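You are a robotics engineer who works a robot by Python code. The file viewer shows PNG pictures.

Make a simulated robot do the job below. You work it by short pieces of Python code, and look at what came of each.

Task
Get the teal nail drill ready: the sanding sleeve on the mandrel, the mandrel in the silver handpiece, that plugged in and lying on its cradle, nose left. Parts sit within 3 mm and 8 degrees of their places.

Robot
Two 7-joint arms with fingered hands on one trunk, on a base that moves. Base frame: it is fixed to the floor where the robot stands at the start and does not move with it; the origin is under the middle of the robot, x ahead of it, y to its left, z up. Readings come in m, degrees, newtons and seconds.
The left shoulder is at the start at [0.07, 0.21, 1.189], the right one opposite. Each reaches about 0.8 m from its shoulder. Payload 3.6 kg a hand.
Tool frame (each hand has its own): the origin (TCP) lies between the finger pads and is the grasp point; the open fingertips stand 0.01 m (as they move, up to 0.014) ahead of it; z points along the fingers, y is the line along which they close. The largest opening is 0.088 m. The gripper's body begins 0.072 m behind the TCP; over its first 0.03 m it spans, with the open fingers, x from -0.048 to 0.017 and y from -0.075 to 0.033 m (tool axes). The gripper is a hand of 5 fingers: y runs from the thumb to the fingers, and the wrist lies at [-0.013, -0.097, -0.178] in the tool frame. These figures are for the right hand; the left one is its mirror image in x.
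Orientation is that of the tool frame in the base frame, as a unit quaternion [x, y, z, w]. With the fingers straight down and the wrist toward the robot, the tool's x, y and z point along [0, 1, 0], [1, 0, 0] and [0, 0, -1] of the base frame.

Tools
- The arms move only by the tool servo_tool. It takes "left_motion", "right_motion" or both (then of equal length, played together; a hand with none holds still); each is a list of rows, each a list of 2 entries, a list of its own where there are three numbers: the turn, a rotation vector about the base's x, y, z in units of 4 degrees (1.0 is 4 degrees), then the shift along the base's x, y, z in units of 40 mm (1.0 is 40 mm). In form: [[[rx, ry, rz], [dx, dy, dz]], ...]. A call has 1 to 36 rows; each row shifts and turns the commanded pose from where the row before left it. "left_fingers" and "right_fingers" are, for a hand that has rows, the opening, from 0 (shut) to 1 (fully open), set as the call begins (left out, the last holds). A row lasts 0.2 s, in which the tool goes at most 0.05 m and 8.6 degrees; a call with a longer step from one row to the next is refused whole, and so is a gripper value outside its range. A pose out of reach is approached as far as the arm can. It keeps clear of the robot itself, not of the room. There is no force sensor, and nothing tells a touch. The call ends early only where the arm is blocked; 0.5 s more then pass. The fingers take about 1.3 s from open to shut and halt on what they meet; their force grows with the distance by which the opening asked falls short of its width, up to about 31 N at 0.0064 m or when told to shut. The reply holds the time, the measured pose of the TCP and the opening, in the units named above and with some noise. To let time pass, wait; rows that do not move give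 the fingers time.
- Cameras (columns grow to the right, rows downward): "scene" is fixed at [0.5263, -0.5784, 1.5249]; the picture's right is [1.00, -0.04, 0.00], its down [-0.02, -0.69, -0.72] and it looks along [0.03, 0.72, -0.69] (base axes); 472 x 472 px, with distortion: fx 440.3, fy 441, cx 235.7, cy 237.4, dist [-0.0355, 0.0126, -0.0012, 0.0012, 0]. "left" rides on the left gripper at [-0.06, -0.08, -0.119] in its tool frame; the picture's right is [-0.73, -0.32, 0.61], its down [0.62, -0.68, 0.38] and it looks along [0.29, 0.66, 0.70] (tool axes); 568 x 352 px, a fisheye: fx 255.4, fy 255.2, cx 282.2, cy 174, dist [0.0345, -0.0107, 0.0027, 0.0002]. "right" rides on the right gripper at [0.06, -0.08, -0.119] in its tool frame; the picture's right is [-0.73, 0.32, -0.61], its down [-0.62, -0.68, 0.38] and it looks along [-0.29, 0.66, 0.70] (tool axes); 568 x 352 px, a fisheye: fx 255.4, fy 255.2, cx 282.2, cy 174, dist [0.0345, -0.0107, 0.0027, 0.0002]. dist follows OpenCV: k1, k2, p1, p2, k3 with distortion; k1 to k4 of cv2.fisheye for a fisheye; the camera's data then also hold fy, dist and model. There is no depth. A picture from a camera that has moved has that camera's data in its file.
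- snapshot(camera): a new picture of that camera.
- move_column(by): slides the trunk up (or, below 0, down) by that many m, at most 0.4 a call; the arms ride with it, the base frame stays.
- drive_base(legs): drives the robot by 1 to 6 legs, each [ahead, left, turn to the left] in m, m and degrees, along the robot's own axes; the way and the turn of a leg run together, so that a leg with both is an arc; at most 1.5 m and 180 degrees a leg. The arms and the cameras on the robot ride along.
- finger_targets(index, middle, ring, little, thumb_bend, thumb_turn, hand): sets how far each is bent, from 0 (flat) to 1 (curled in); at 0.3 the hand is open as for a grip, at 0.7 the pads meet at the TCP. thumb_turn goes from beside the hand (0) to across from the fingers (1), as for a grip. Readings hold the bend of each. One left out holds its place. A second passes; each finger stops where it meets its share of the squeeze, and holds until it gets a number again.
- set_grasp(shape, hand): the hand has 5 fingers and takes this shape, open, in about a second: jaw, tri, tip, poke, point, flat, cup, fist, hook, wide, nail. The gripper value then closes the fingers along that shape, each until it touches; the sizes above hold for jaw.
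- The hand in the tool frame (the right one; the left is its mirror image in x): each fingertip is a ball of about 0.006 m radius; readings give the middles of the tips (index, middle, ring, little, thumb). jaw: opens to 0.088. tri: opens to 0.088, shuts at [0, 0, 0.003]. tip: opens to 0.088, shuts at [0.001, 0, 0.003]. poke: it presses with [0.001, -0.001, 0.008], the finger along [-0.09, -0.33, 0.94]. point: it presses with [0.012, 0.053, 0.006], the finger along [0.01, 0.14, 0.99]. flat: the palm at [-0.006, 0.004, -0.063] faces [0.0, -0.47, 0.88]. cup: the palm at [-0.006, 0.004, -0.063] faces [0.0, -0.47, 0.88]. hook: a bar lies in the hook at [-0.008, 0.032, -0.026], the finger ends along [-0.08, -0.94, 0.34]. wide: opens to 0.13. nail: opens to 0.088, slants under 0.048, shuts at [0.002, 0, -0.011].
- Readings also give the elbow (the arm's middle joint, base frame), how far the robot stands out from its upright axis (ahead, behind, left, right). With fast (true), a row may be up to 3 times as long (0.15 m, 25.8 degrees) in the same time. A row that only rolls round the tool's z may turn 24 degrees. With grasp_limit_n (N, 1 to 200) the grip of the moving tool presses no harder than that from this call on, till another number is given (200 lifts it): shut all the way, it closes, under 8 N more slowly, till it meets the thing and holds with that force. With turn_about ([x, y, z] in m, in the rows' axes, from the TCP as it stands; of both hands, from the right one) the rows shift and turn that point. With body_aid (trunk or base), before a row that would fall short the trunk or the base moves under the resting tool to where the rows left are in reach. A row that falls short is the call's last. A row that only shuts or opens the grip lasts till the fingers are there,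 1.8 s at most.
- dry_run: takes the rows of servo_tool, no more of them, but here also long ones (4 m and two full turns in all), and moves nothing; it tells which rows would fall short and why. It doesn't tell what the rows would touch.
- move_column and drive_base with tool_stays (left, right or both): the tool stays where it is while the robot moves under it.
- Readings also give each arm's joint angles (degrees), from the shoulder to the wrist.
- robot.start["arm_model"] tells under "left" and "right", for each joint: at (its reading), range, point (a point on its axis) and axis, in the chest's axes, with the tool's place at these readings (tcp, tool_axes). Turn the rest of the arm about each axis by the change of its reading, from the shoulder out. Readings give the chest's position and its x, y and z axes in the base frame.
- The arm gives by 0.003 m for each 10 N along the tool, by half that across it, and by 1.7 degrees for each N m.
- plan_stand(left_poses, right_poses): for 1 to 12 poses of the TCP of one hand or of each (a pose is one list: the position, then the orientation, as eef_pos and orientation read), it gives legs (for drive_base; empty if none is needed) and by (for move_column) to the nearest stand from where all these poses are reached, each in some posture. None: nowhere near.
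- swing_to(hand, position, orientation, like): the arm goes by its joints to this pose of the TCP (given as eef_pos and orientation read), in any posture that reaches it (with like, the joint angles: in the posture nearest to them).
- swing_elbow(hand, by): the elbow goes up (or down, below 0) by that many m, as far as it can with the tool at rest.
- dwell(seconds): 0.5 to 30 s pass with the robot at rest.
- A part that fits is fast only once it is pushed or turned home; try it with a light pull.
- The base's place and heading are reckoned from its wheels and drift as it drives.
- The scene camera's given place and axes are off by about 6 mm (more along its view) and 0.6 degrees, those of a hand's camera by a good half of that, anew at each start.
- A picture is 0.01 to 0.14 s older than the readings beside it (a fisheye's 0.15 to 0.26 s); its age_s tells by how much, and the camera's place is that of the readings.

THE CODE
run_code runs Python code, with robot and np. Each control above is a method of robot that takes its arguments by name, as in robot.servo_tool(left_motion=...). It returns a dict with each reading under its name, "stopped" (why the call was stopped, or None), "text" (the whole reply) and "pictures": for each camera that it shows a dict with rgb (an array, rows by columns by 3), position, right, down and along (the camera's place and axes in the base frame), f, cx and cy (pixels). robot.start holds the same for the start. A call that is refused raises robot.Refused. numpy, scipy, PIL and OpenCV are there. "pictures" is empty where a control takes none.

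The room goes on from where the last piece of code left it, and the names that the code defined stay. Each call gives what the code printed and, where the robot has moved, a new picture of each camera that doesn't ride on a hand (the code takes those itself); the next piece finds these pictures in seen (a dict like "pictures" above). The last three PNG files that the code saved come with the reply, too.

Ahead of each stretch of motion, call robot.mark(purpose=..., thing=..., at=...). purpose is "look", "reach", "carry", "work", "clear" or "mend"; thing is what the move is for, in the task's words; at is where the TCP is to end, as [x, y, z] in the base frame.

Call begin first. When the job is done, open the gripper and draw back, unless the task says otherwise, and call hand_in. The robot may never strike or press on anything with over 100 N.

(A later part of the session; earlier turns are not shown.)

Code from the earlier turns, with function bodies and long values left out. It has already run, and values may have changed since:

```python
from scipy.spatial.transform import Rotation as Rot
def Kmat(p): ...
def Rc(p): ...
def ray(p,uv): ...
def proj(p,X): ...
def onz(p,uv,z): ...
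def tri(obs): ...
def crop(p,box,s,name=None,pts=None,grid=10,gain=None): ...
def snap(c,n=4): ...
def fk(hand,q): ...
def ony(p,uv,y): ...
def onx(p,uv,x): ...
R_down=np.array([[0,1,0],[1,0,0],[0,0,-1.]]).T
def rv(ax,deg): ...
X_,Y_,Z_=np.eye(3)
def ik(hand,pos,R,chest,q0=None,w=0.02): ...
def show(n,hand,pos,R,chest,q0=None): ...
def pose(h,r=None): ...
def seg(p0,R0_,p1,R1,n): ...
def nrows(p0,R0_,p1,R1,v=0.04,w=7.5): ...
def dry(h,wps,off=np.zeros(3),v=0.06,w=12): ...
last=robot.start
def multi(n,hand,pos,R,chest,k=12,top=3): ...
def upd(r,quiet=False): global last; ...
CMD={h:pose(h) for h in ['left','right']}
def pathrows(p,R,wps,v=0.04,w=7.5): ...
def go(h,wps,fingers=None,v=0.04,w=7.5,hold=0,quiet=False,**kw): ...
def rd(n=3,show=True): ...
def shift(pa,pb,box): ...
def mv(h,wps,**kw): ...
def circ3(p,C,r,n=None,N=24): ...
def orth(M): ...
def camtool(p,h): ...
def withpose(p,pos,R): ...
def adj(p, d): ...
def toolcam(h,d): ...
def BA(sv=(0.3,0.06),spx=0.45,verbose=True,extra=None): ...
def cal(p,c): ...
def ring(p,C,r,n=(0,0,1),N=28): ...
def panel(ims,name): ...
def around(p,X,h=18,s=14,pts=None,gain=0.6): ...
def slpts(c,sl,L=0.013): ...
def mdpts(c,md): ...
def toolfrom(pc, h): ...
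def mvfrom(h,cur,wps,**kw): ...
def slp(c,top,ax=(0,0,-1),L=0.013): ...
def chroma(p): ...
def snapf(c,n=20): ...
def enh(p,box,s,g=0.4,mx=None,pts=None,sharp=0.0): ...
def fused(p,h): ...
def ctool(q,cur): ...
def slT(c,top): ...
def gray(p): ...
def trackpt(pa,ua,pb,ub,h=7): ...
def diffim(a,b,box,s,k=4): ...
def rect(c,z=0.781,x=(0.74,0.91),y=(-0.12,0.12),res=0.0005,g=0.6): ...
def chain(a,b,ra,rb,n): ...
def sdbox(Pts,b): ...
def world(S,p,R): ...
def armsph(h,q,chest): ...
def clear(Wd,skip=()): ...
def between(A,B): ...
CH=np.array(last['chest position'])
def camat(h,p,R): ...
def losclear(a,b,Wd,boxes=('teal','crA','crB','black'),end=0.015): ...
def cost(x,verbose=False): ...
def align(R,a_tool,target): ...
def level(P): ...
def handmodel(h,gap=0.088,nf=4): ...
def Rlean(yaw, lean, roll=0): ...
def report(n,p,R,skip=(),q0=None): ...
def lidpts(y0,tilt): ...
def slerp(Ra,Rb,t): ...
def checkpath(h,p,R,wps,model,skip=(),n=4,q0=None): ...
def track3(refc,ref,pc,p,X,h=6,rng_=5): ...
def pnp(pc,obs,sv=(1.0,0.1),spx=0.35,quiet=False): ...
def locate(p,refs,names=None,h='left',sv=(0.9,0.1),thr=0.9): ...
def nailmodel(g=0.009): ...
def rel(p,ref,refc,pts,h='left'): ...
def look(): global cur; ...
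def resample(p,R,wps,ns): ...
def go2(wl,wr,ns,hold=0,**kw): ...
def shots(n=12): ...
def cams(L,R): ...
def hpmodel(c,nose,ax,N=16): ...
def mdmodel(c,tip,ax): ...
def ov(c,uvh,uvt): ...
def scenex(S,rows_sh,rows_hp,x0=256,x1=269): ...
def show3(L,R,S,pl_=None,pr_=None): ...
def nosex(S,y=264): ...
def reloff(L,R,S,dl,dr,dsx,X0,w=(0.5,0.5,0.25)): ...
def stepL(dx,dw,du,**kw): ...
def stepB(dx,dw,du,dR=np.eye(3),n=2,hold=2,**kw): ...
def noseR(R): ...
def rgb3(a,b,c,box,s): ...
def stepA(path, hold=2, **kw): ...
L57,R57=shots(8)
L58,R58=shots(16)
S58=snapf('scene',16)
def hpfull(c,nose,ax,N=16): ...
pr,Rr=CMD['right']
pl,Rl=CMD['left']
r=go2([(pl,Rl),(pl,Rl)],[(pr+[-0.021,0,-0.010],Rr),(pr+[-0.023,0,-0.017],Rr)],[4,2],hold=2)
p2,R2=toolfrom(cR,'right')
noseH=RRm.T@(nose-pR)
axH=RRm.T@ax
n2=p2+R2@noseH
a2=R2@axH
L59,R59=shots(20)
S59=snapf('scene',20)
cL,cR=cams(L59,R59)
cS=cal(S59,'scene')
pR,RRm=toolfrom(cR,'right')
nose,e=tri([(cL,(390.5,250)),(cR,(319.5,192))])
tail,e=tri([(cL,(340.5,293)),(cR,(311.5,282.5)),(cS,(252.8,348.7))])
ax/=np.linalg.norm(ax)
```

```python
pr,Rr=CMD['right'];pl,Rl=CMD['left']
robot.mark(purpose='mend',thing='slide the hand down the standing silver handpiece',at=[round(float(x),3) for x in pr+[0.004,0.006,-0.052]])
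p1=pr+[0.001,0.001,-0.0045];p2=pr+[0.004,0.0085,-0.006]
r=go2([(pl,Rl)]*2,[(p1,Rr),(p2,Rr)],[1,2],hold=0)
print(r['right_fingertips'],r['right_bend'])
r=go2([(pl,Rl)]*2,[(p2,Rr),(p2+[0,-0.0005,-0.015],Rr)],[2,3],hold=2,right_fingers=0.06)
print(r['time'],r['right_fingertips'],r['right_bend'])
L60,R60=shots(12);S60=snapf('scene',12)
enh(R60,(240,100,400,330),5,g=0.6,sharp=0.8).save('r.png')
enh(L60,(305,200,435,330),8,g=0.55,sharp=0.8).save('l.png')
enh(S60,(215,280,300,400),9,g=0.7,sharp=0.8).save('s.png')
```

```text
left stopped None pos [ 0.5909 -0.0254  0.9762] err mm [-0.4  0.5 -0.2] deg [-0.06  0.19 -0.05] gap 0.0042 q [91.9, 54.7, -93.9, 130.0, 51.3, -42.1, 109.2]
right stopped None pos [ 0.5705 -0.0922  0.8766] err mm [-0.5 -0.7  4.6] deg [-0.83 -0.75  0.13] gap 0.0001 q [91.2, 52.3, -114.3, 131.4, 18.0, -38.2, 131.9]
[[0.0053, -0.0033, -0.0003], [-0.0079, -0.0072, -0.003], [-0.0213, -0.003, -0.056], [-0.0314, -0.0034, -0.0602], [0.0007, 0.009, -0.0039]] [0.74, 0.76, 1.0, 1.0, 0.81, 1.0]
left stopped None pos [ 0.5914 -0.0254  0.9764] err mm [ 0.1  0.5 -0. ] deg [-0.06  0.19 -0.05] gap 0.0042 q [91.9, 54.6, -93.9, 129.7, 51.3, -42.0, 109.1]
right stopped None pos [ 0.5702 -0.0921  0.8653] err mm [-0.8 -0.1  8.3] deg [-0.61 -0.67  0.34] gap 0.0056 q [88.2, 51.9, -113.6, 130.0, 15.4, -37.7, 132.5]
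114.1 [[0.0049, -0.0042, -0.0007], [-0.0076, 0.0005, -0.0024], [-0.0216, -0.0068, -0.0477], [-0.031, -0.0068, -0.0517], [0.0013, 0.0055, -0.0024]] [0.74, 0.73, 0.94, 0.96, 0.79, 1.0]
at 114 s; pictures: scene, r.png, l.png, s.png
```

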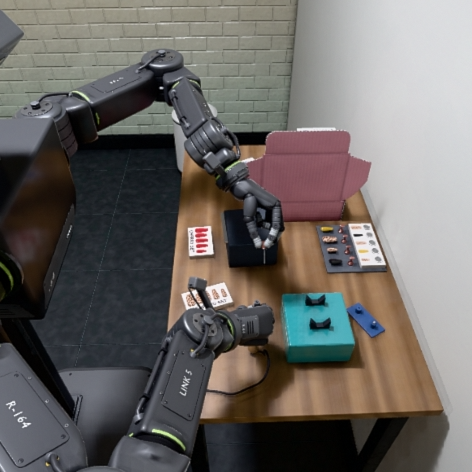

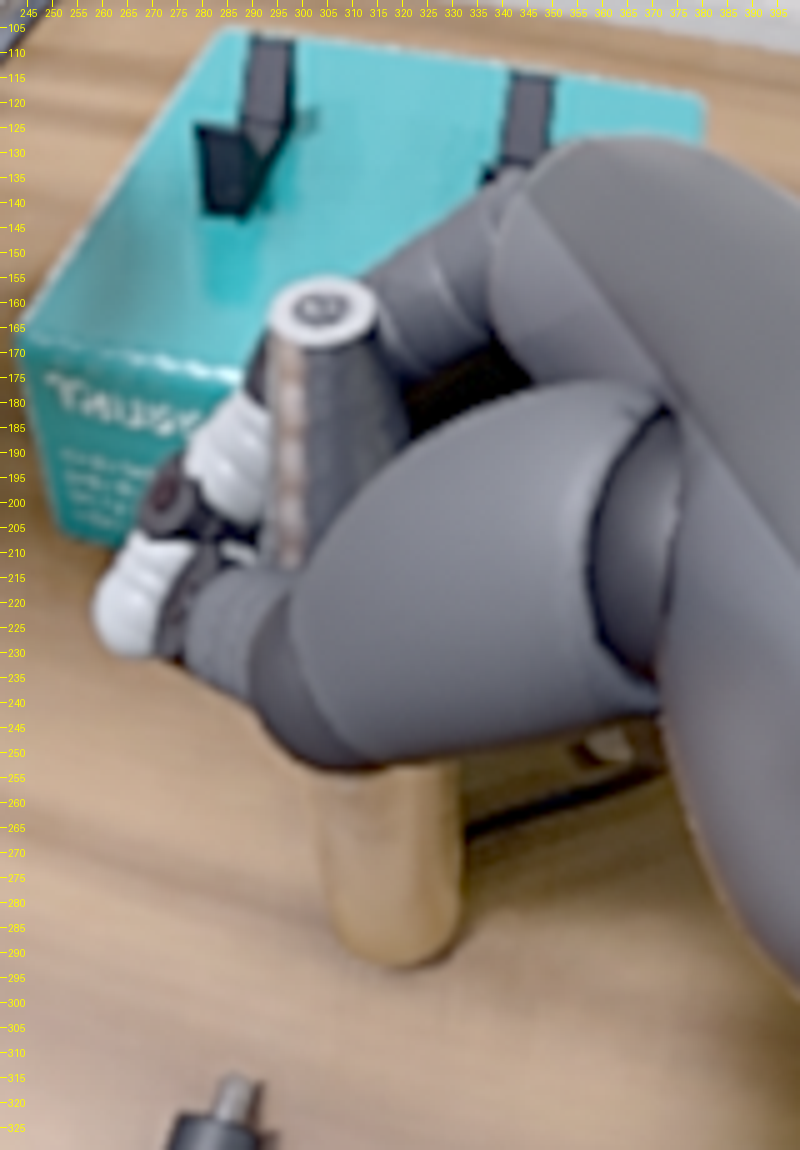

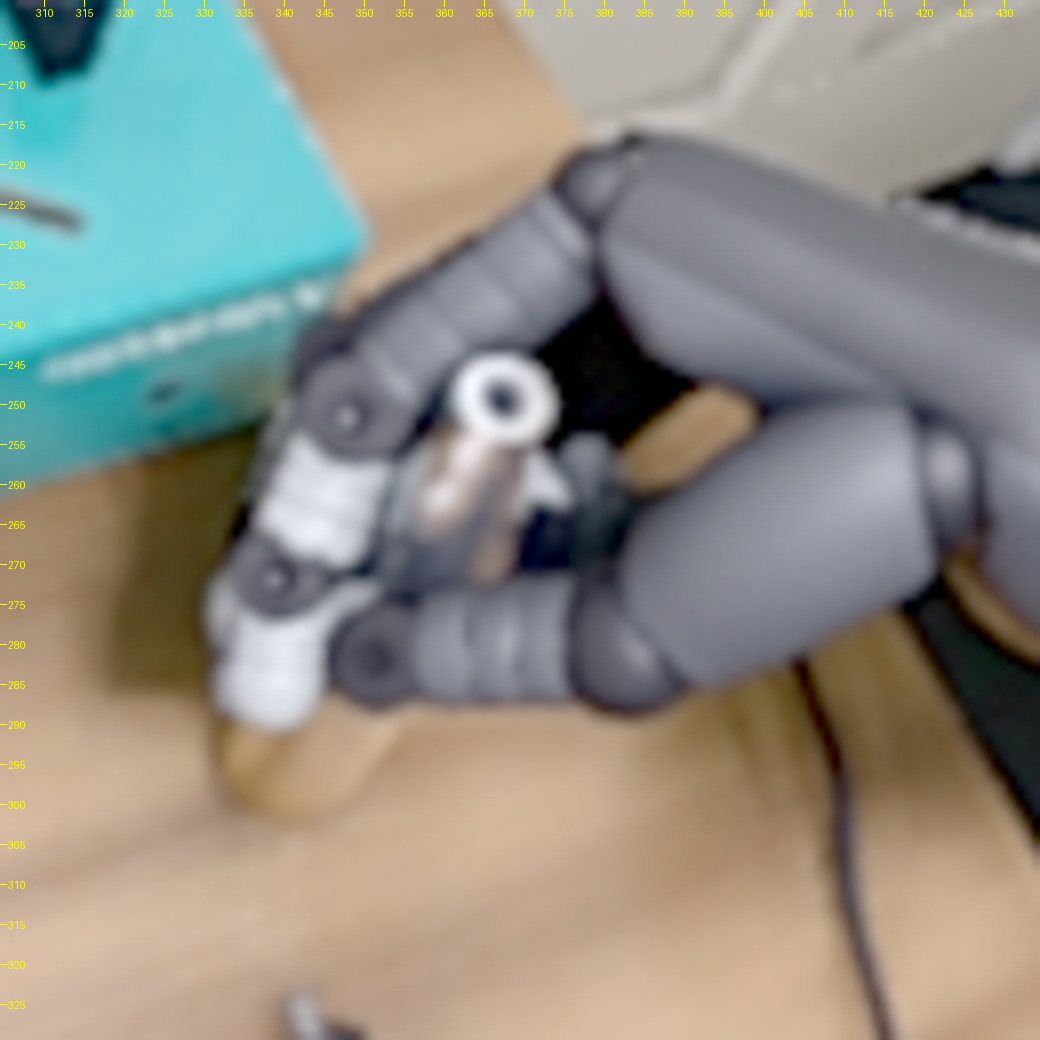

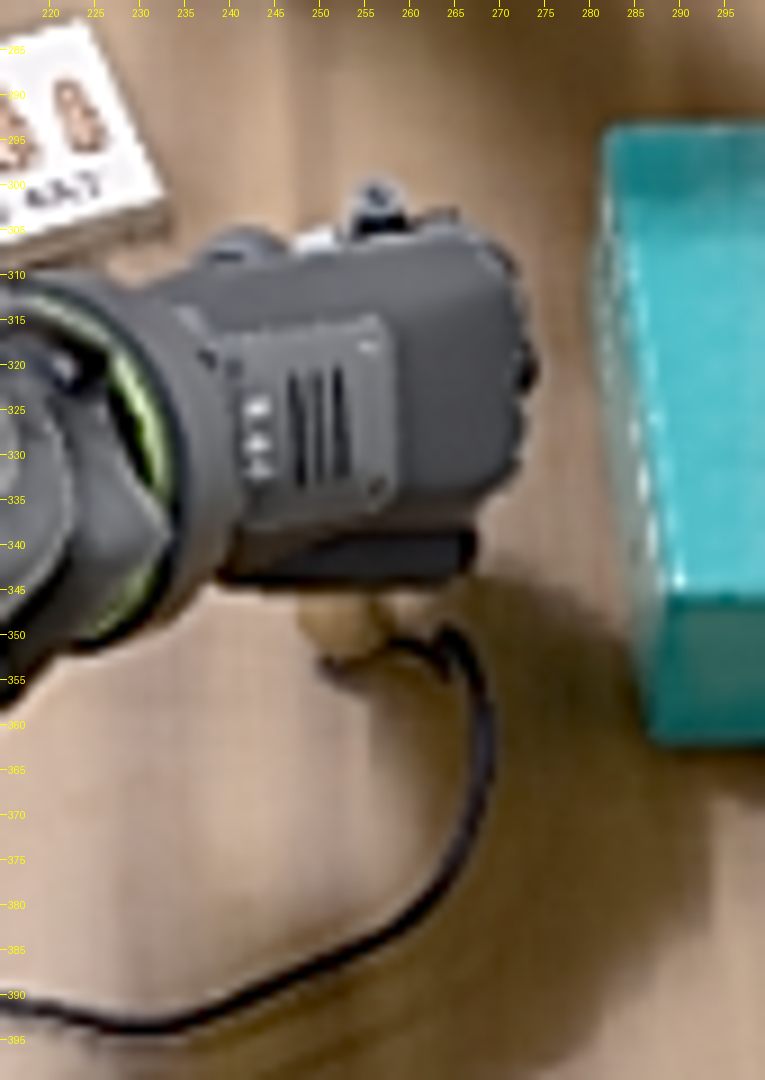

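```python
pr,Rr=CMD['right'];pl,Rl=CMD['left']
r=go2([(pl,Rl)],[(pr+[0,0,0.0075],Rr)],[1],hold=4,right_fingers=0.135)
print(r['time'],r['right_fingertips'],r['right_bend'])
L61,R61=shots(12);S61=snapf('scene',12)
enh(R61,(240,100,400,330),5,g=0.6,sharp=0.8).save('r.png')
enh(L61,(305,200,435,330),8,g=0.55,sharp=0.8).save('l.png')
enh(S61,(215,280,300,400),9,g=0.7,sharp=0.8).save('s.png')
```

```text
left stopped None pos [ 0.5906 -0.0246  0.9751] err mm [-0.7  1.3 -1.3] deg [-0.06  0.19 -0.05] gap 0.0042 q [91.9, 54.7, -93.9, 130.0, 51.2, -42.2, 109.3]
right stopped None pos [ 0.5694 -0.0907  0.8666] err mm [-1.6  1.3  2.1] deg [-0.21 -0.29  0.06] gap 0.0077 q [88.4, 52.1, -113.4, 130.5, 16.2, -37.8, 132.5]
116.7 [[0.0048, -0.004, -0.002], [-0.0084, 0.0009, -0.004], [-0.0216, -0.0068, -0.0477], [-0.031, -0.0068, -0.0517], [-0.0008, 0.0063, -0.0032]] [0.75, 0.74, 0.95, 0.96, 0.77, 1.0]
at 117 s; pictures: scene, r.png, l.png, s.png
```

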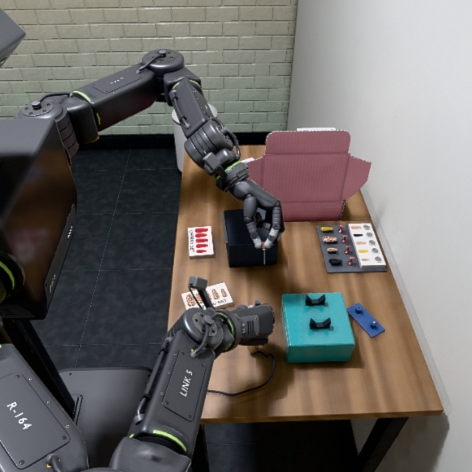

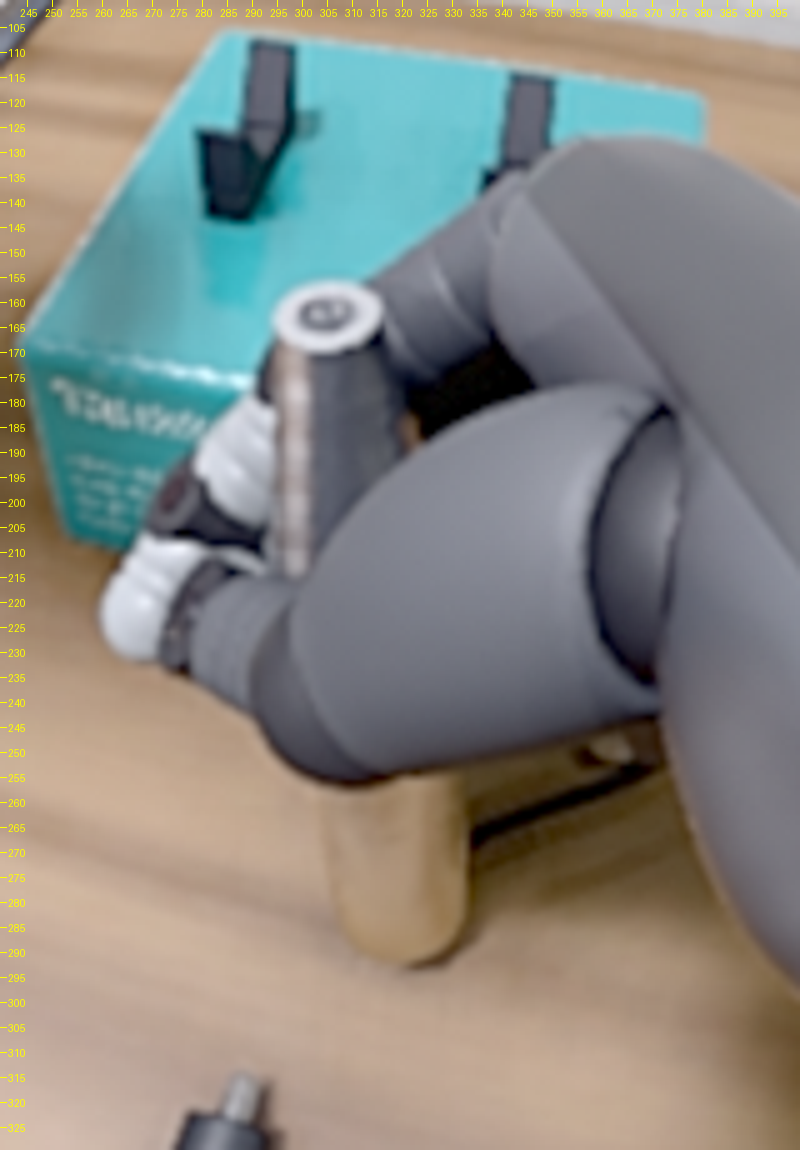

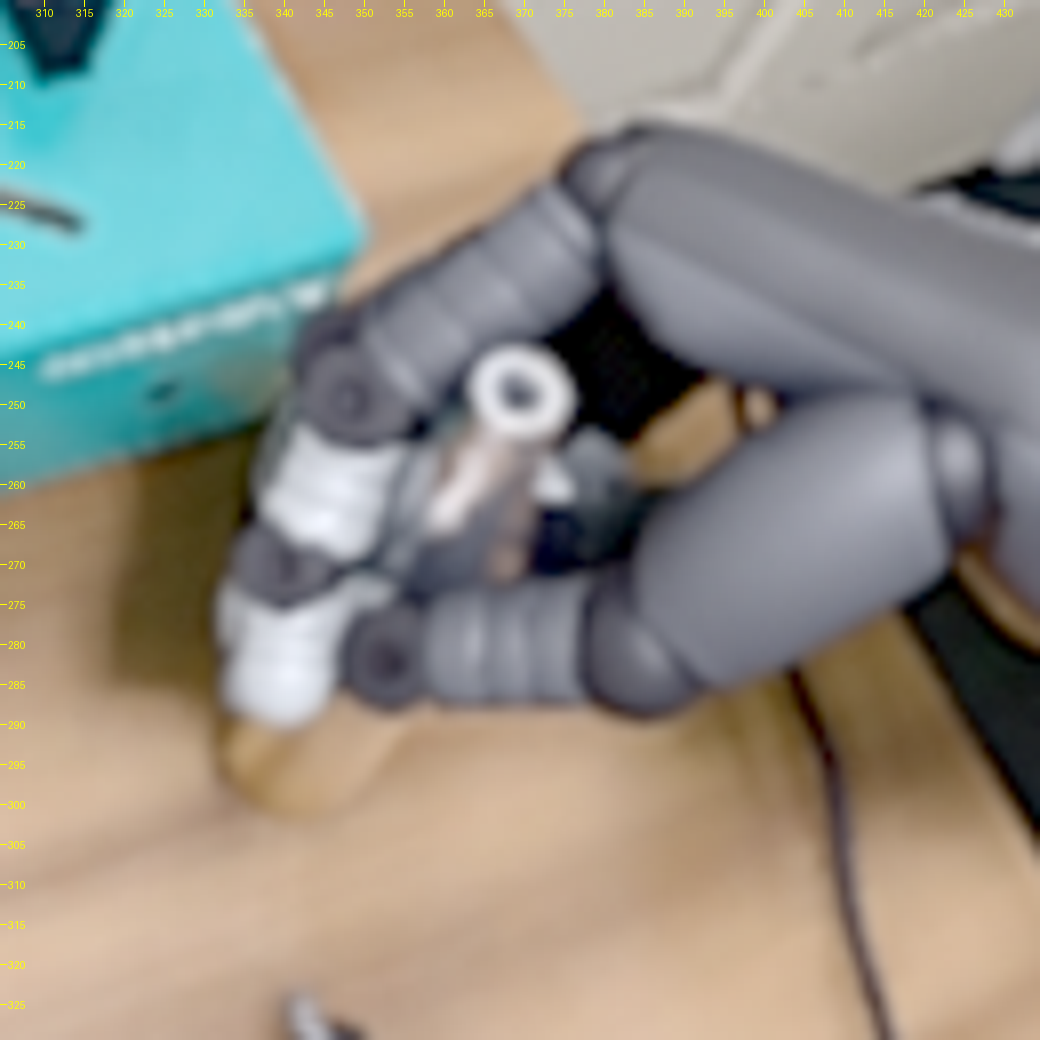

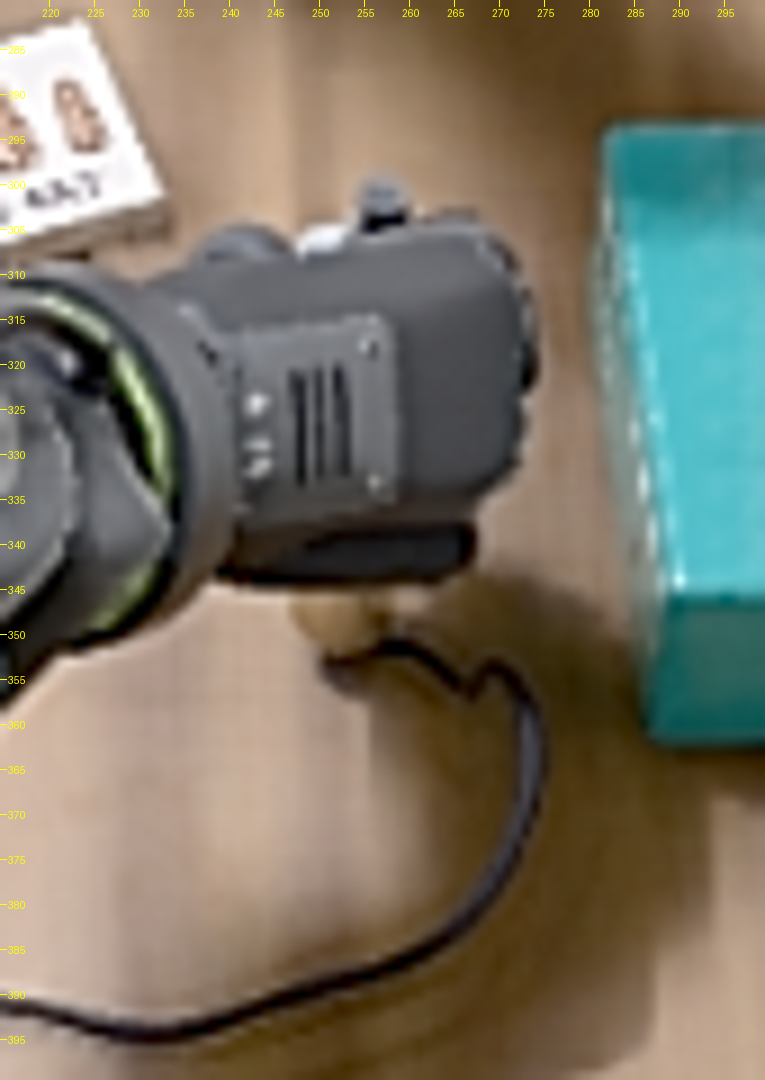

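```python
cL,cR=cams(L61,R61);cS=cal(S61,'scene');pR,RRm=toolfrom(cR,'right')
nose,e=tri([(cL,(369.7,248.3)),(cR,(305,162.7))]);print('nose',nose,e,proj(cS,nose))
tail,e=tri([(cL,(340,294)),(cR,(320.5,282.5)),(cS,(252.3,347.8))]);print('tail',tail,e)
ax=(nose-tail);print(np.linalg.norm(ax));ax/=np.linalg.norm(ax);print(ax)
print('tool',pR,'nose in tool',RRm.T@(nose-pR),'tail',RRm.T@(tail-pR),'axis',RRm.T@ax)
enh(R61,(260,130,400,310),6,g=0.5,sharp=0.8,pts=hpfull(cR,nose,ax)).save('r.png')
enh(L61,(315,215,415,315),10,g=0.45,sharp=0.8,pts=hpfull(cL,nose,ax)).save('l.png')
# mandrel in the left tool frame
cL57,cR57=cams(L57,R57);pL,RLm=toolfrom(cL57,'left')
t_,e=tri([(cL57,(314.2,227.4)),(cR57,(185.5,137.5))]);tp_,e2=tri([(cL57,(278.6,214.8)),(cR57,(134.5,94.5))])
tipT=RLm.T@(t_-pL);topT=RLm.T@(tp_-pL);axT=(tipT-topT)/np.linalg.norm(tipT-topT);print(tipT,topT,axT,e,e2,np.linalg.norm(tipT-topT))
enh(R57,(115,75,205,150),10,g=0.9,sharp=0.8,pts=mdmodel(cR57,t_,(tp_-t_)/np.linalg.norm(tp_-t_))).save('s.png')
RH=np.vstack([world(handmodel('right',0.0,2),pR,RRm),armsph('right',last['right_joint angles'],CH)])
for yaw in(0,-20,-40,20):
    Rv=align(rv(Z_,yaw)@R_down,axT,-ax);pv=nose-0.018*ax-Rv@tipT
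    q,e,a,mg,el=ik('left',pv,Rv,CH,last['left_joint angles'])
    LH=np.vstack([world(handmodel('left',0.004,2),pv,Rv),armsph('left',q,CH)])
    print(yaw,pv.round(3),np.round(q),round(mg),round(e,4),'between',round(between(LH,RH),4),'hand only',round(between(world(handmodel('left',0.004,2),pv,Rv)[:-4],RH),4))
```

```text
nose [ 0.5764 -0.109   0.9142] [[0.2, -0.8], [-1.0, 1.2]] [256.7123 302.097 ]
tail [ 0.5719 -0.1215  0.7878] [[1.1, 0.2], [-2.2, -0.9], [0.4, 0.5]]
0.12715922986540681
[0.0355 0.0985 0.9945]
tool [ 0.5697 -0.0915  0.8663] nose in tool [ 0.0212  0.0069 -0.0463] tail [-0.0767  0.0017  0.0347] axis [ 0.77    0.0405 -0.6368]
[-0.0014  0.0025  0.0356] [-0.0002  0.0023 -0.0029] [-0.0327  0.0068  0.9994] [[0.0, -0.5], [-0.3, 0.5]] [[0.1, -1.1], [-0.6, 1.0]] 0.038528035909630935
0 [ 0.575 -0.107  0.932] [ 122.    8. -118.  113.   74.  -62.  112.] 19 0.0 between 0.005 hand only 0.005
-20 [ 0.575 -0.106  0.932] [ 113.   18. -112.  117.   65.  -58.   91.] 23 0.0 between 0.0045 hand only 0.0045
-40 [ 0.575 -0.106  0.932] [ 102.   26. -102.  116.   65.  -54.   63.] 27 0.0 between 0.0049 hand only 0.0049
20 [ 0.575 -0.108  0.932] [ 127.   -1. -122.  107.   88.  -66.  125.] 15 0.0 between 0.0064 hand only 0.0064
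at 117 s; pictures: r.png, l.png, s.png
```

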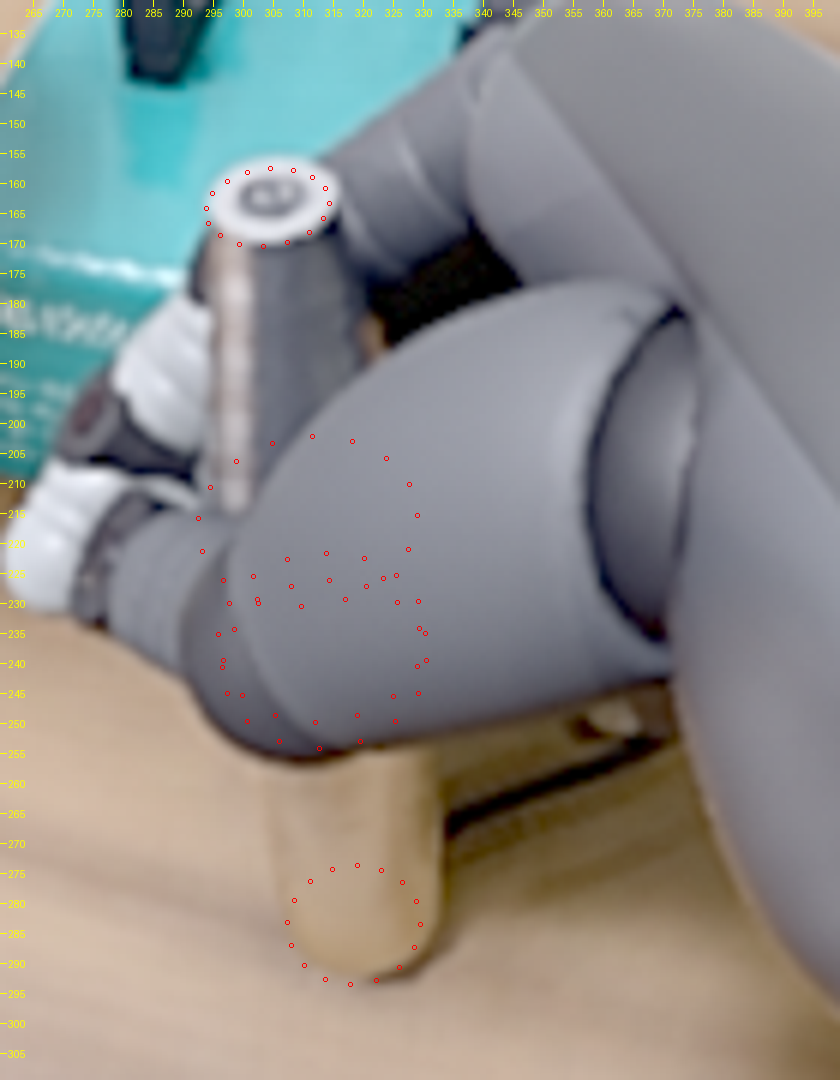

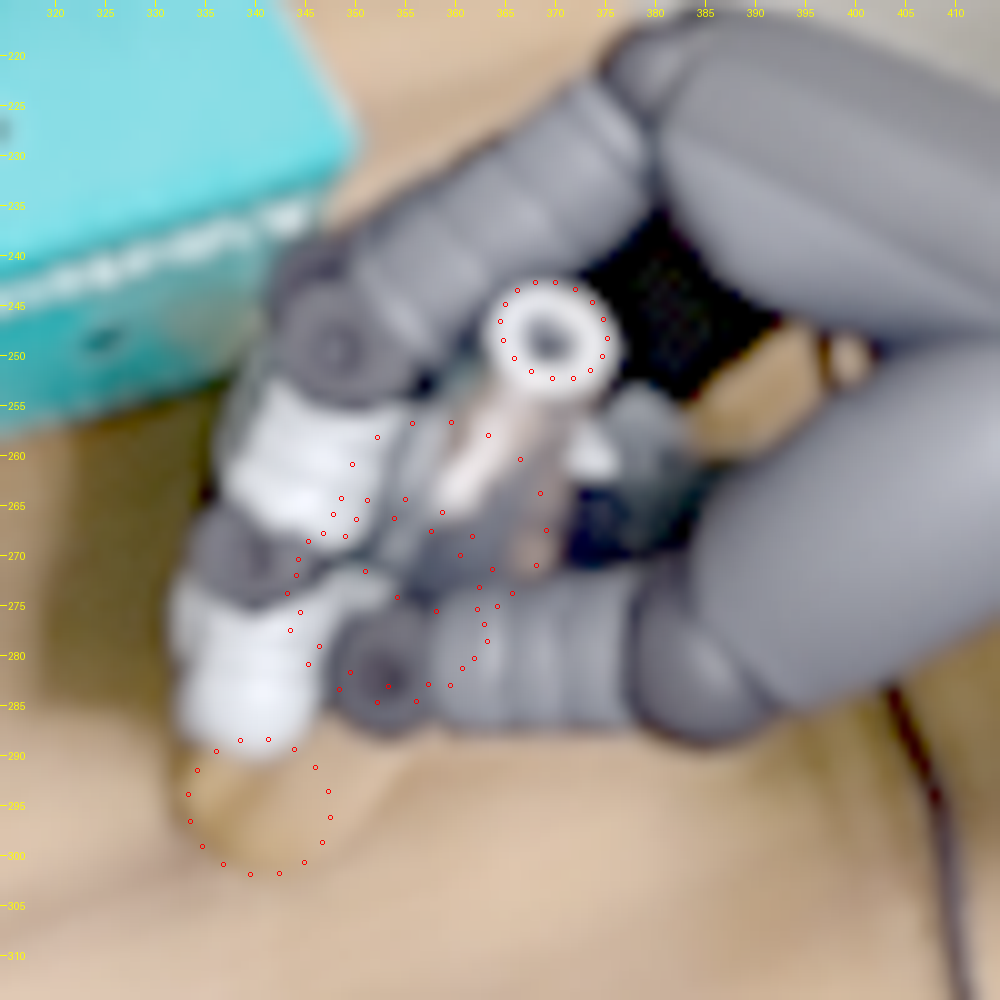

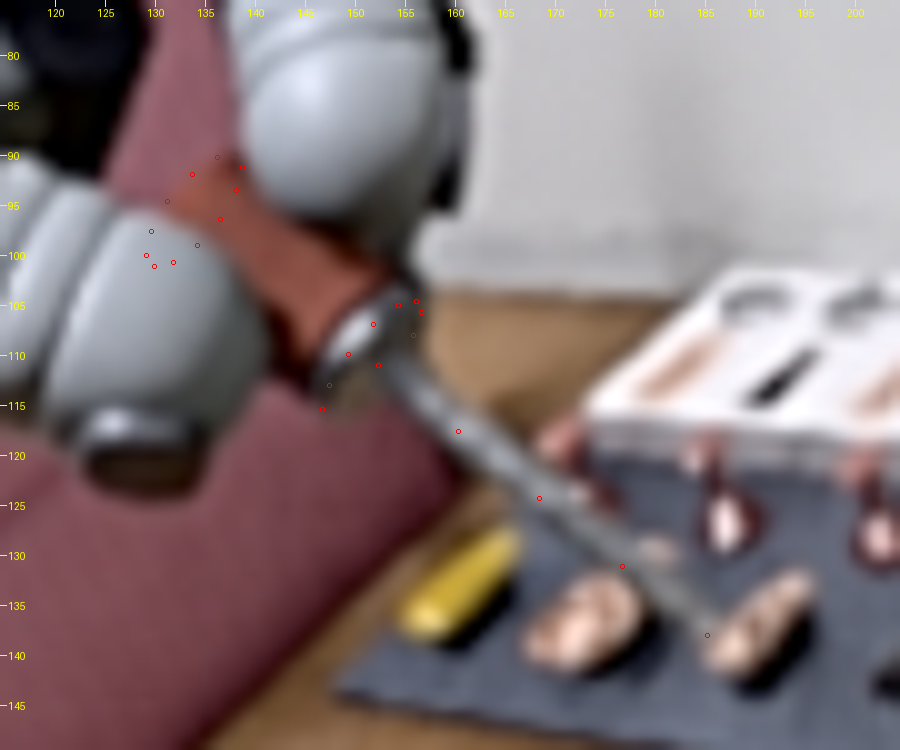

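```python
lift=np.array([0,0,0.003])
axv=np.array([0.035,0.10,0.994]);axv/=np.linalg.norm(axv)
Rv=align(rv(Z_,-45)@R_down,axT,-axv);pv=nose+[0,0,0.001]+0.012*axv-Rv@tipT
pl,Rl=CMD['left']
wl=[(pl*0.5+pv*0.5+[0,0.005,0.012],slerp(Rl,Rv,0.55)),(pv+0.012*axv,Rv),(pv,Rv)]
q=last['left_joint angles'];p_,R_=pl,Rl
for p1,R1 in wl+[(pv-0.035*axv,Rv)]:
    for t in(0.33,0.67,1):
        pt,Rt=p_+(p1-p_)*t,slerp(R_,R1,t);q,e,a,mg,el=ik('left',pt,Rt,CH,q)
        H=world(handmodel('left',0.004,2),pt,Rt);A=armsph('left',q,CH);tp=np.array([[*(pt+Rt@tipT),0.001]])
        print(pt.round(3),np.round(q).astype(int),round(mg),'hand',round(between(H[:-4],RH),3),'cam',round(between(H[-4:],RH),3),'arm',round(between(A,RH),3),'tip',round(between(tp,RH),3))
    p_,R_=p1,R1
dry('left',wl+[(pv-0.033*axv,Rv)]);
```

```text
[ 0.589 -0.037  0.978] [ 84  51 -83 127  58 -49  91] 17 hand 0.09 cam 0.132 arm 0.187 tip 0.066
[ 0.586 -0.048  0.98 ] [ 91  47 -87 125  63 -49  81] 19 hand 0.081 cam 0.119 arm 0.178 tip 0.059
[ 0.584 -0.059  0.981] [ 96  43 -91 122  68 -50  72] 22 hand 0.073 cam 0.108 arm 0.168 tip 0.053
[ 0.582 -0.073  0.979] [100  38 -94 120  70 -51  65] 24 hand 0.062 cam 0.093 arm 0.154 tip 0.042
[ 0.579 -0.087  0.977] [103  33 -97 118  73 -52  59] 26 hand 0.049 cam 0.079 arm 0.139 tip 0.032
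[ 0.577 -0.101  0.974] [106  28 -99 115  75 -52  52] 29 hand 0.037 cam 0.066 arm 0.125 tip 0.023
[ 0.577 -0.102  0.97 ] [106  28 -99 115  74 -52  53] 29 hand 0.034 cam 0.063 arm 0.122 tip 0.02
[ 0.577 -0.102  0.966] [105  28 -99 115  73 -52  53] 29 hand 0.03 cam 0.059 arm 0.119 tip 0.017
[ 0.577 -0.102  0.962] [104  28 -99 115  72 -52  53] 29 hand 0.027 cam 0.056 arm 0.116 tip 0.015
[ 0.576 -0.104  0.951] [ 103   28 -100  116   70  -52   54] 28 hand 0.018 cam 0.046 arm 0.107 tip 0.01
[ 0.576 -0.105  0.939] [ 101   28 -100  116   68  -52   55] 28 hand 0.01 cam 0.036 arm 0.098 tip 0.009
[ 0.575 -0.106  0.928] [  99   27 -100  116   65  -52   56] 28 hand 0.002 cam 0.027 arm 0.089 tip 0.013
8 every row is in reach
left fingertips at the last pose, as now bent (base frame): [[0.575, -0.117, 0.928], [0.586, -0.108, 0.927], [0.587, -0.084, 0.977], [0.592, -0.077, 0.982], [0.57, -0.102, 0.928]]
at 117 s; pictures: scene
```

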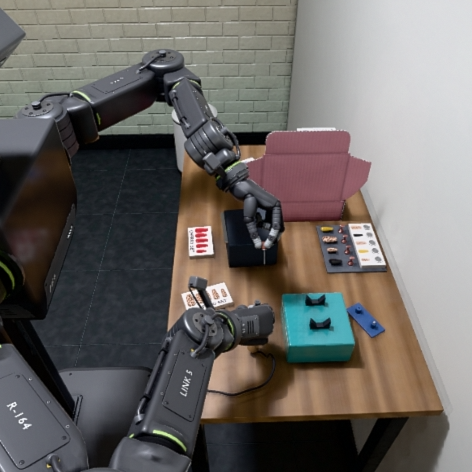

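```python
robot.mark(purpose='carry',thing='mandrel to the silver handpiece',at=[round(float(x),3) for x in pv])
pr,Rr=CMD['right']
r=go2(wl,[(pr+lift,Rr)]*3,[5,4,2],hold=2)
print(r['time'],r['right_fingertips'],r['right_bend'])
L62,R62=shots(16);S62=snapf('scene',16)
enh(R62,(250,60,370,200),8,g=0.8,sharp=0.8).save('r.png')
enh(L62,(265,190,365,270),11,g=0.7,sharp=0.8).save('l.png')
enh(S62,(232,262,282,322),16,g=0.7,sharp=0.8).save('s.png')
```

```text
left stopped None pos [ 0.5751 -0.1027  0.9607] err mm [-1.5 -0.2 -1.8] deg [ 0.15 -0.02 -0.23] gap 0.0042 q [109.3, 27.7, -103.7, 116.5, 73.8, -49.0, 55.3]
right stopped None pos [ 0.57   -0.0923  0.8669] err mm [-1.  -0.3 -0.6] deg [ 0.15 -0.14  0.12] gap 0.0099 q [88.4, 52.5, -113.2, 130.6, 16.2, -37.5, 132.4]
120.7 [[0.0054, -0.0034, -0.0032], [-0.0082, 0.0009, -0.0038], [-0.0216, -0.0068, -0.0477], [-0.031, -0.0068, -0.0517], [0.0003, 0.0055, -0.0036]] [0.75, 0.74, 0.95, 0.96, 0.79, 1.0]
at 121 s; pictures: scene, r.png, l.png, s.png
```

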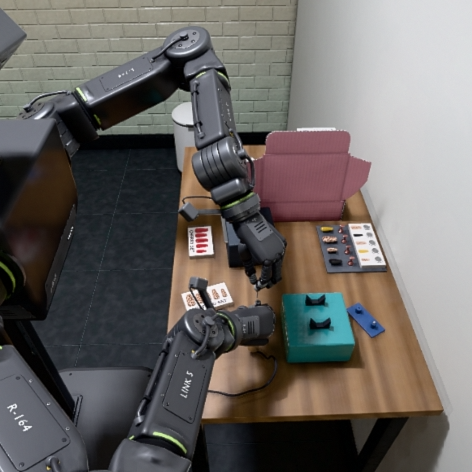

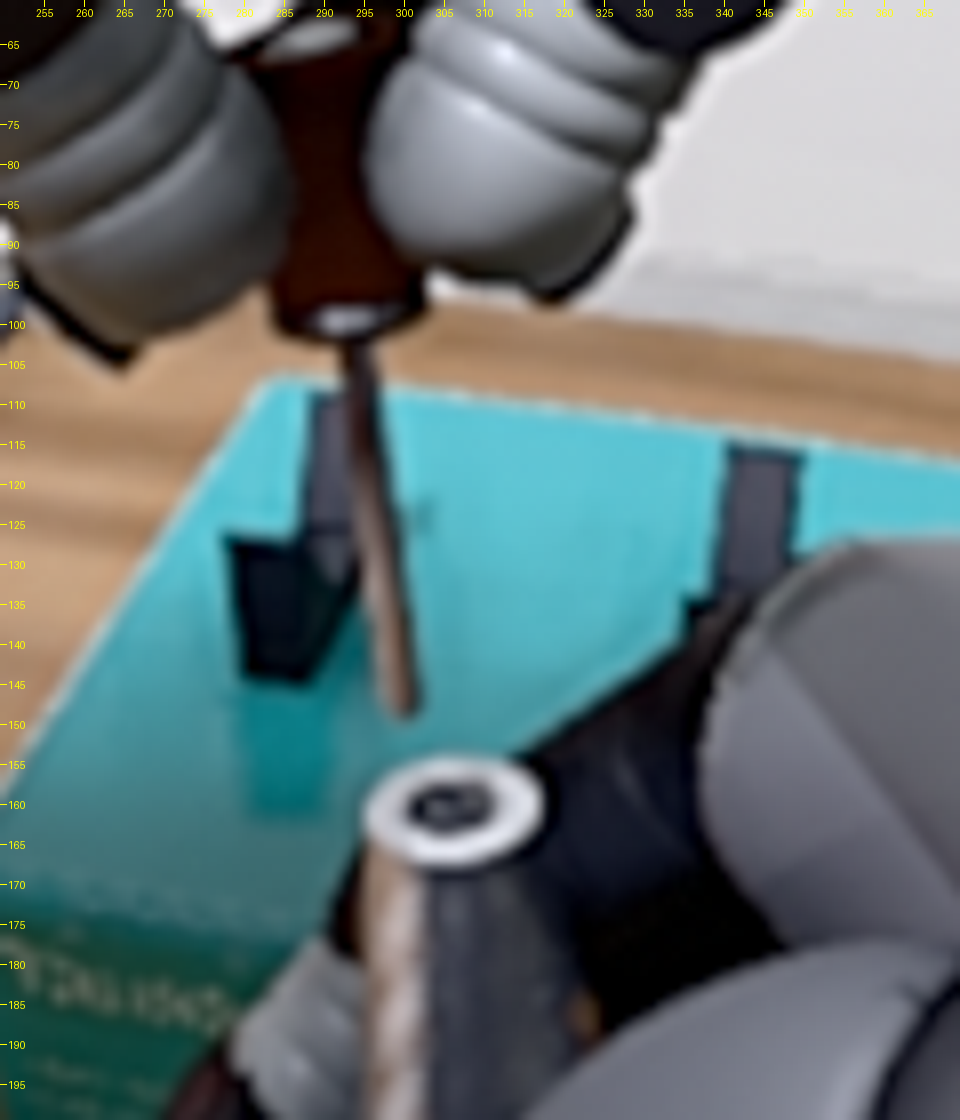

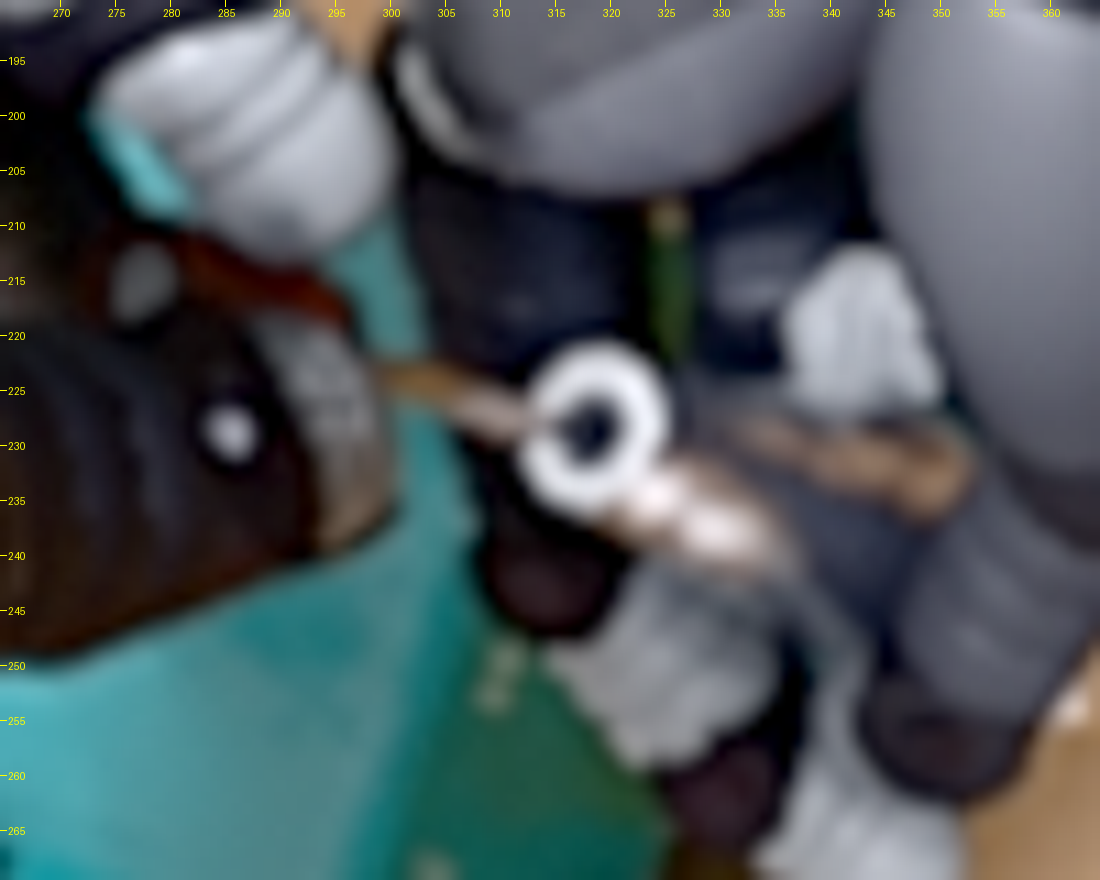

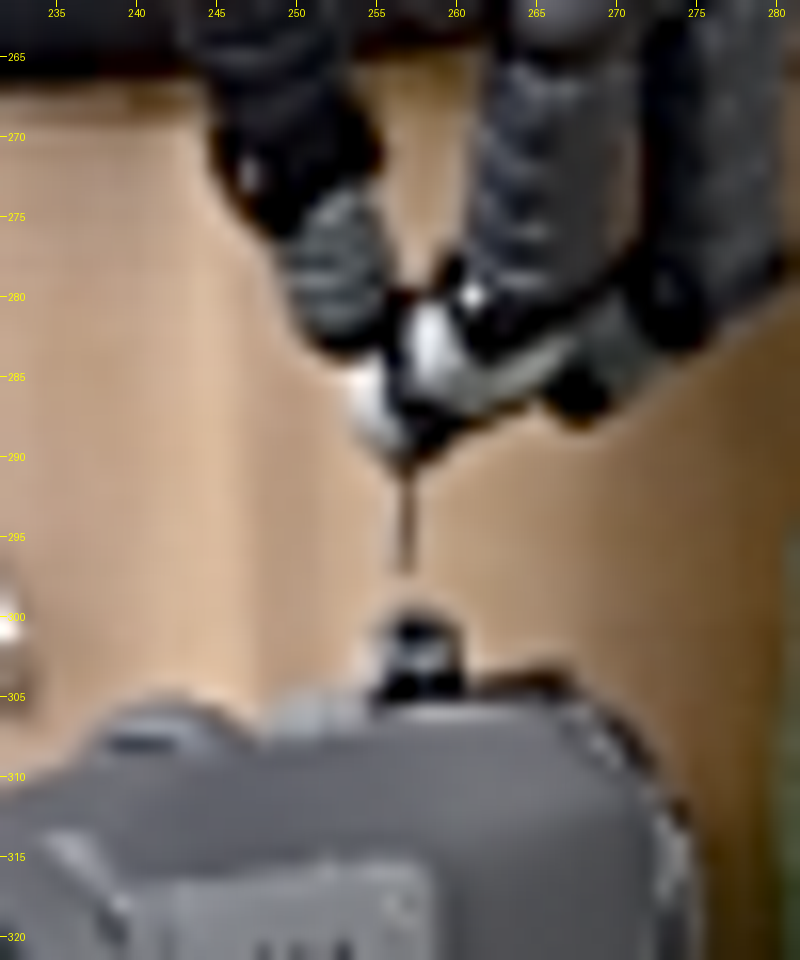

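```python
def basis(a):
    e1=X_-a*(a@X_);e1/=np.linalg.norm(e1);return np.array([e1,np.cross(a,e1),a])
def reloff3(L,R,S,dl,dr,ds,X0,Bm,w=(0.5,0.5,(0.25,0.5))):
    a,b=cams(L,R);s=cal(S,'scene')
    J=lambda c:np.array([(proj(c,X0+0.001*e)-proj(c,X0)) for e in Bm]).T
    ws=np.array(w[2])
    A=np.vstack([J(a)/w[0],J(b)/w[1],J(s)/ws[:,None]]);y=np.r_[np.array(dl)/w[0],np.array(dr)/w[1],np.array(ds)/ws]
    x=np.linalg.lstsq(A,y,rcond=None)[0];print('target-tip mm',x.round(2),'sd',np.sqrt(np.diag(np.linalg.inv(A.T@A))).round(2),'res',(A@x-y).round(1));return x
cL,cR=cams(L62,R62);cS=cal(S62,'scene');pR,RRm=toolfrom(cR,'right');pL,RLm=toolfrom(cL,'left')
nose,e=tri([(cL,(318.5,228.5)),(cR,(306.2,160.5)),(cS,(257.7,301.7))]);print('nose',nose,e,RRm.T@(nose-pR))
tail,e=tri([(cR,(320.5,282.5)),(cS,(252.3,347.8))]);print(tail,e)
axm=-RLm@axT;print('mandrel axis',axm)
BV=basis(axv)
off=reloff3(L62,R62,S62,np.array((318.5,228.5))-(314.3,227.8),np.array((306.2,160.5))-(300,148.3),np.array((257.7,301.7))-(256.9,297.2),nose,BV)
print('tip from left tool',pL+RLm@tipT,BV@(nose-pL-RLm@tipT)*1000)
tip=nose-BV.T@off/1000
def ov2(c,uh,ut,ax_):
    a=hpfull(c,nose,ax_)+(np.array(uh)-proj(c,nose));b=mdmodel(c,tip,axm)+(np.array(ut)-proj(c,tip));return np.vstack([a,b])
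enh(R62,(250,55,370,305),4,g=0.7,sharp=0.8,pts=ov2(cR,(306.2,160.5),(300,148.3),axv)).save('r.png')
enh(L62,(265,190,405,290),8,g=0.6,sharp=0.8,pts=ov2(cL,(318.5,228.5),(314.3,227.8),axv)).save('l.png')
enh(S62,(232,272,282,362),11,g=0.7,sharp=0.8,pts=ov2(cS,(257.7,301.7),(256.9,297.2),axv)).save('s.png')
```

```text
nose [ 0.5785 -0.1093  0.9151] [[0.6, -1.2], [-2.6, -0.3], [0.3, 0.2]] [ 0.0222  0.0087 -0.0463]
[ 0.5704 -0.1238  0.7925] [[-0.2, -0.7], [-0.3, 0.2]]
mandrel axis [0.035  0.0979 0.9946]
target-tip mm [ 2.21 -1.25 -9.06] sd [0.38 0.23 0.43] res [ 0.4 -0.9 -0.6  0.2  0.8 -0.6]
tip from left tool [ 0.5759 -0.107   0.9255] [  2.9345  -1.3136 -10.4766]
at 121 s; pictures: r.png, l.png, s.png
```

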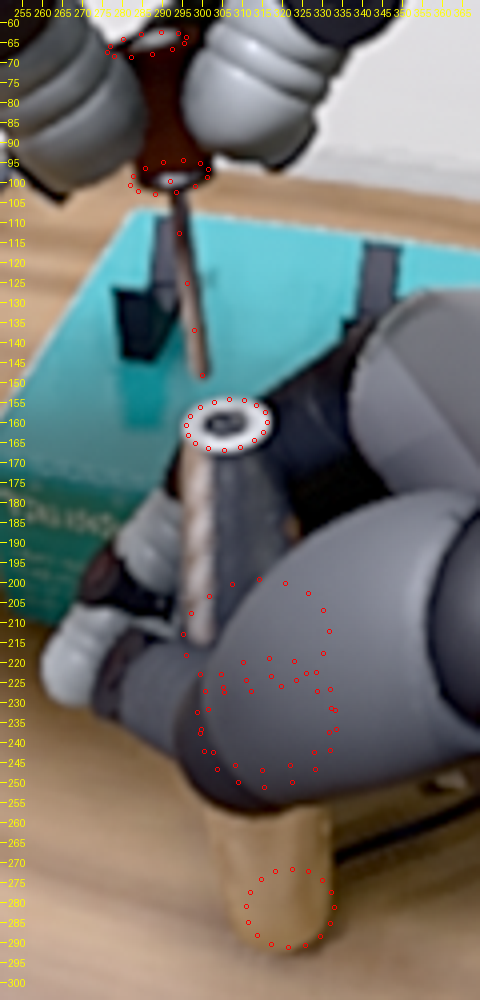

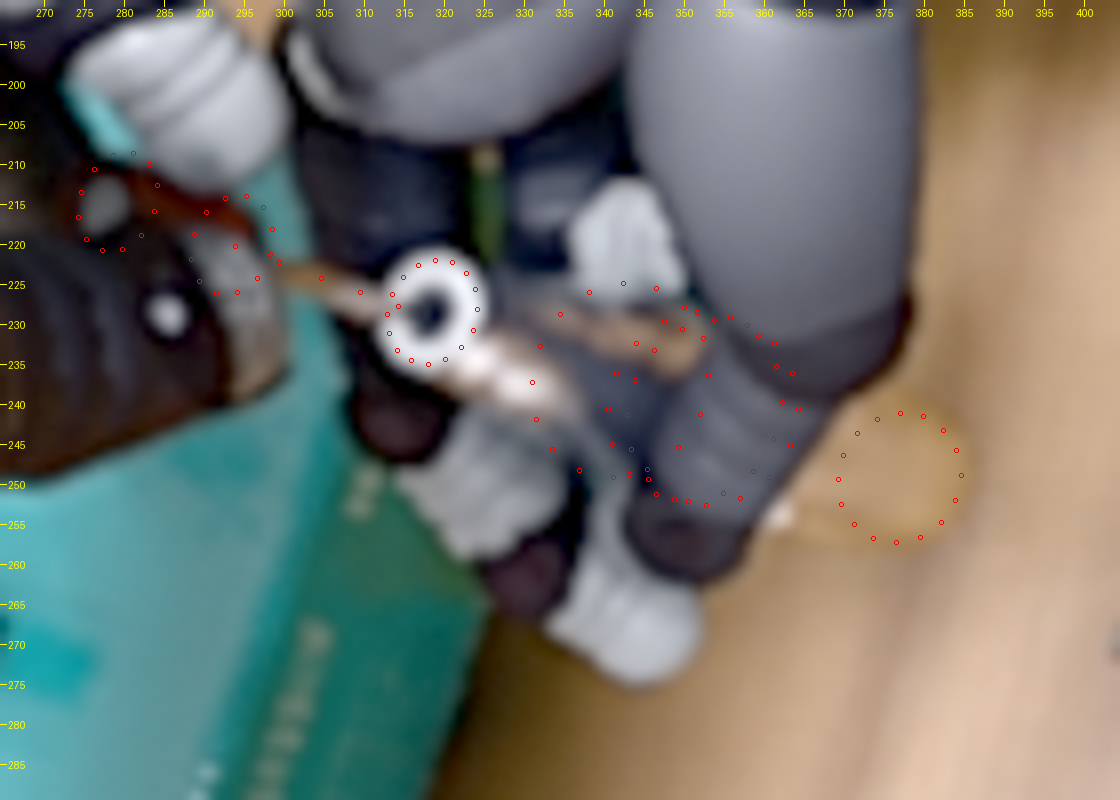

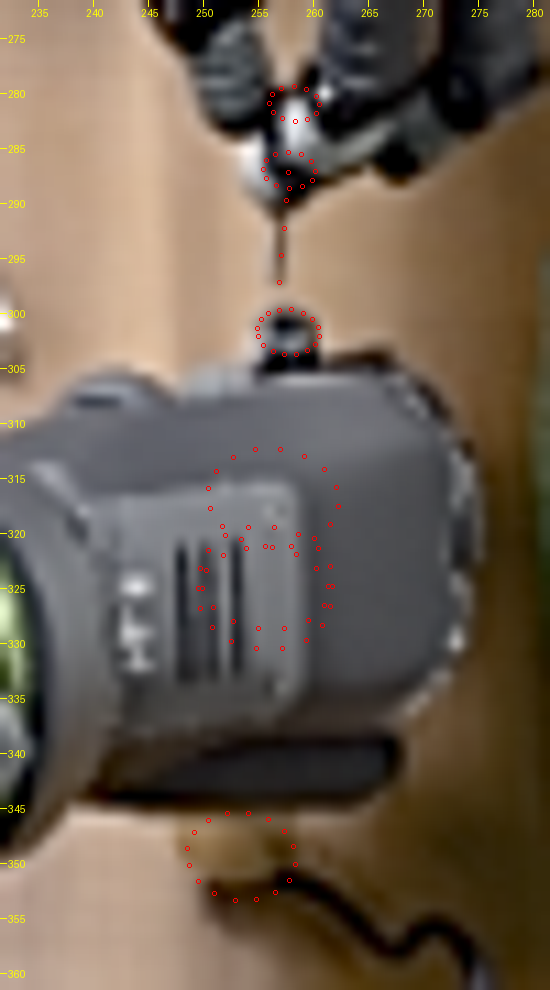

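```python
axv=np.array([0.043,0.10,0.994]);axv/=np.linalg.norm(axv);BV=basis(axv)
robot.mark(purpose='work',thing='mandrel into the silver handpiece',at=[round(float(x),3) for x in CMD['left'][0]-0.026*axv])
def stepV(path,dR=None,hold=2,**kw):
    pl,Rl=CMD['left'];t=pl+Rl@tipT;Rn=Rl if dR is None else dR@Rl;wl=[]
    for i,d in enumerate(path):
        t=t+BV.T@np.array(d)/1000;Ri=slerp(Rl,Rn,(i+1)/len(path));wl.append((t-Ri@tipT,Ri))
    return go2(wl,[CMD['right']]*len(wl),[1]*len(wl),hold=hold,**kw)
am=np.array([0.035,0.08,0.996]);am/=np.linalg.norm(am)
r=stepV([(1.5,-0.9,-4.0),(0.8,-0.4,-3.0)],dR=Rot.align_vectors([axv],[am])[0].as_matrix())
def showV(L,R,S):
    panel([enh(L,(270,205,335,250),11,g=0.7,sharp=0.8),enh(S,(247,282,269,310),17,g=0.7,sharp=0.8)],'l.png')
    enh(R,(270,75,340,185),9,g=0.8,sharp=0.8).save('r.png')
L63,R63=shots(16);S63=snapf('scene',16);showV(L63,R63,S63);print(r['time'])
```

```text
left stopped None pos [ 0.5785 -0.1043  0.9545] err mm [-0.4 -0.6 -0.9] deg [0.16 0.17 0.  ] gap 0.0042 q [107.9, 28.0, -103.9, 115.8, 73.3, -47.7, 55.0]
right stopped None pos [ 0.57   -0.0924  0.867 ] err mm [-1.  -0.4 -0.5] deg [ 0.08 -0.21  0.09] gap 0.0099 q [88.4, 52.5, -113.2, 130.6, 16.2, -37.6, 132.4]
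121.8
at 122 s; pictures: scene, l.png, r.png
```

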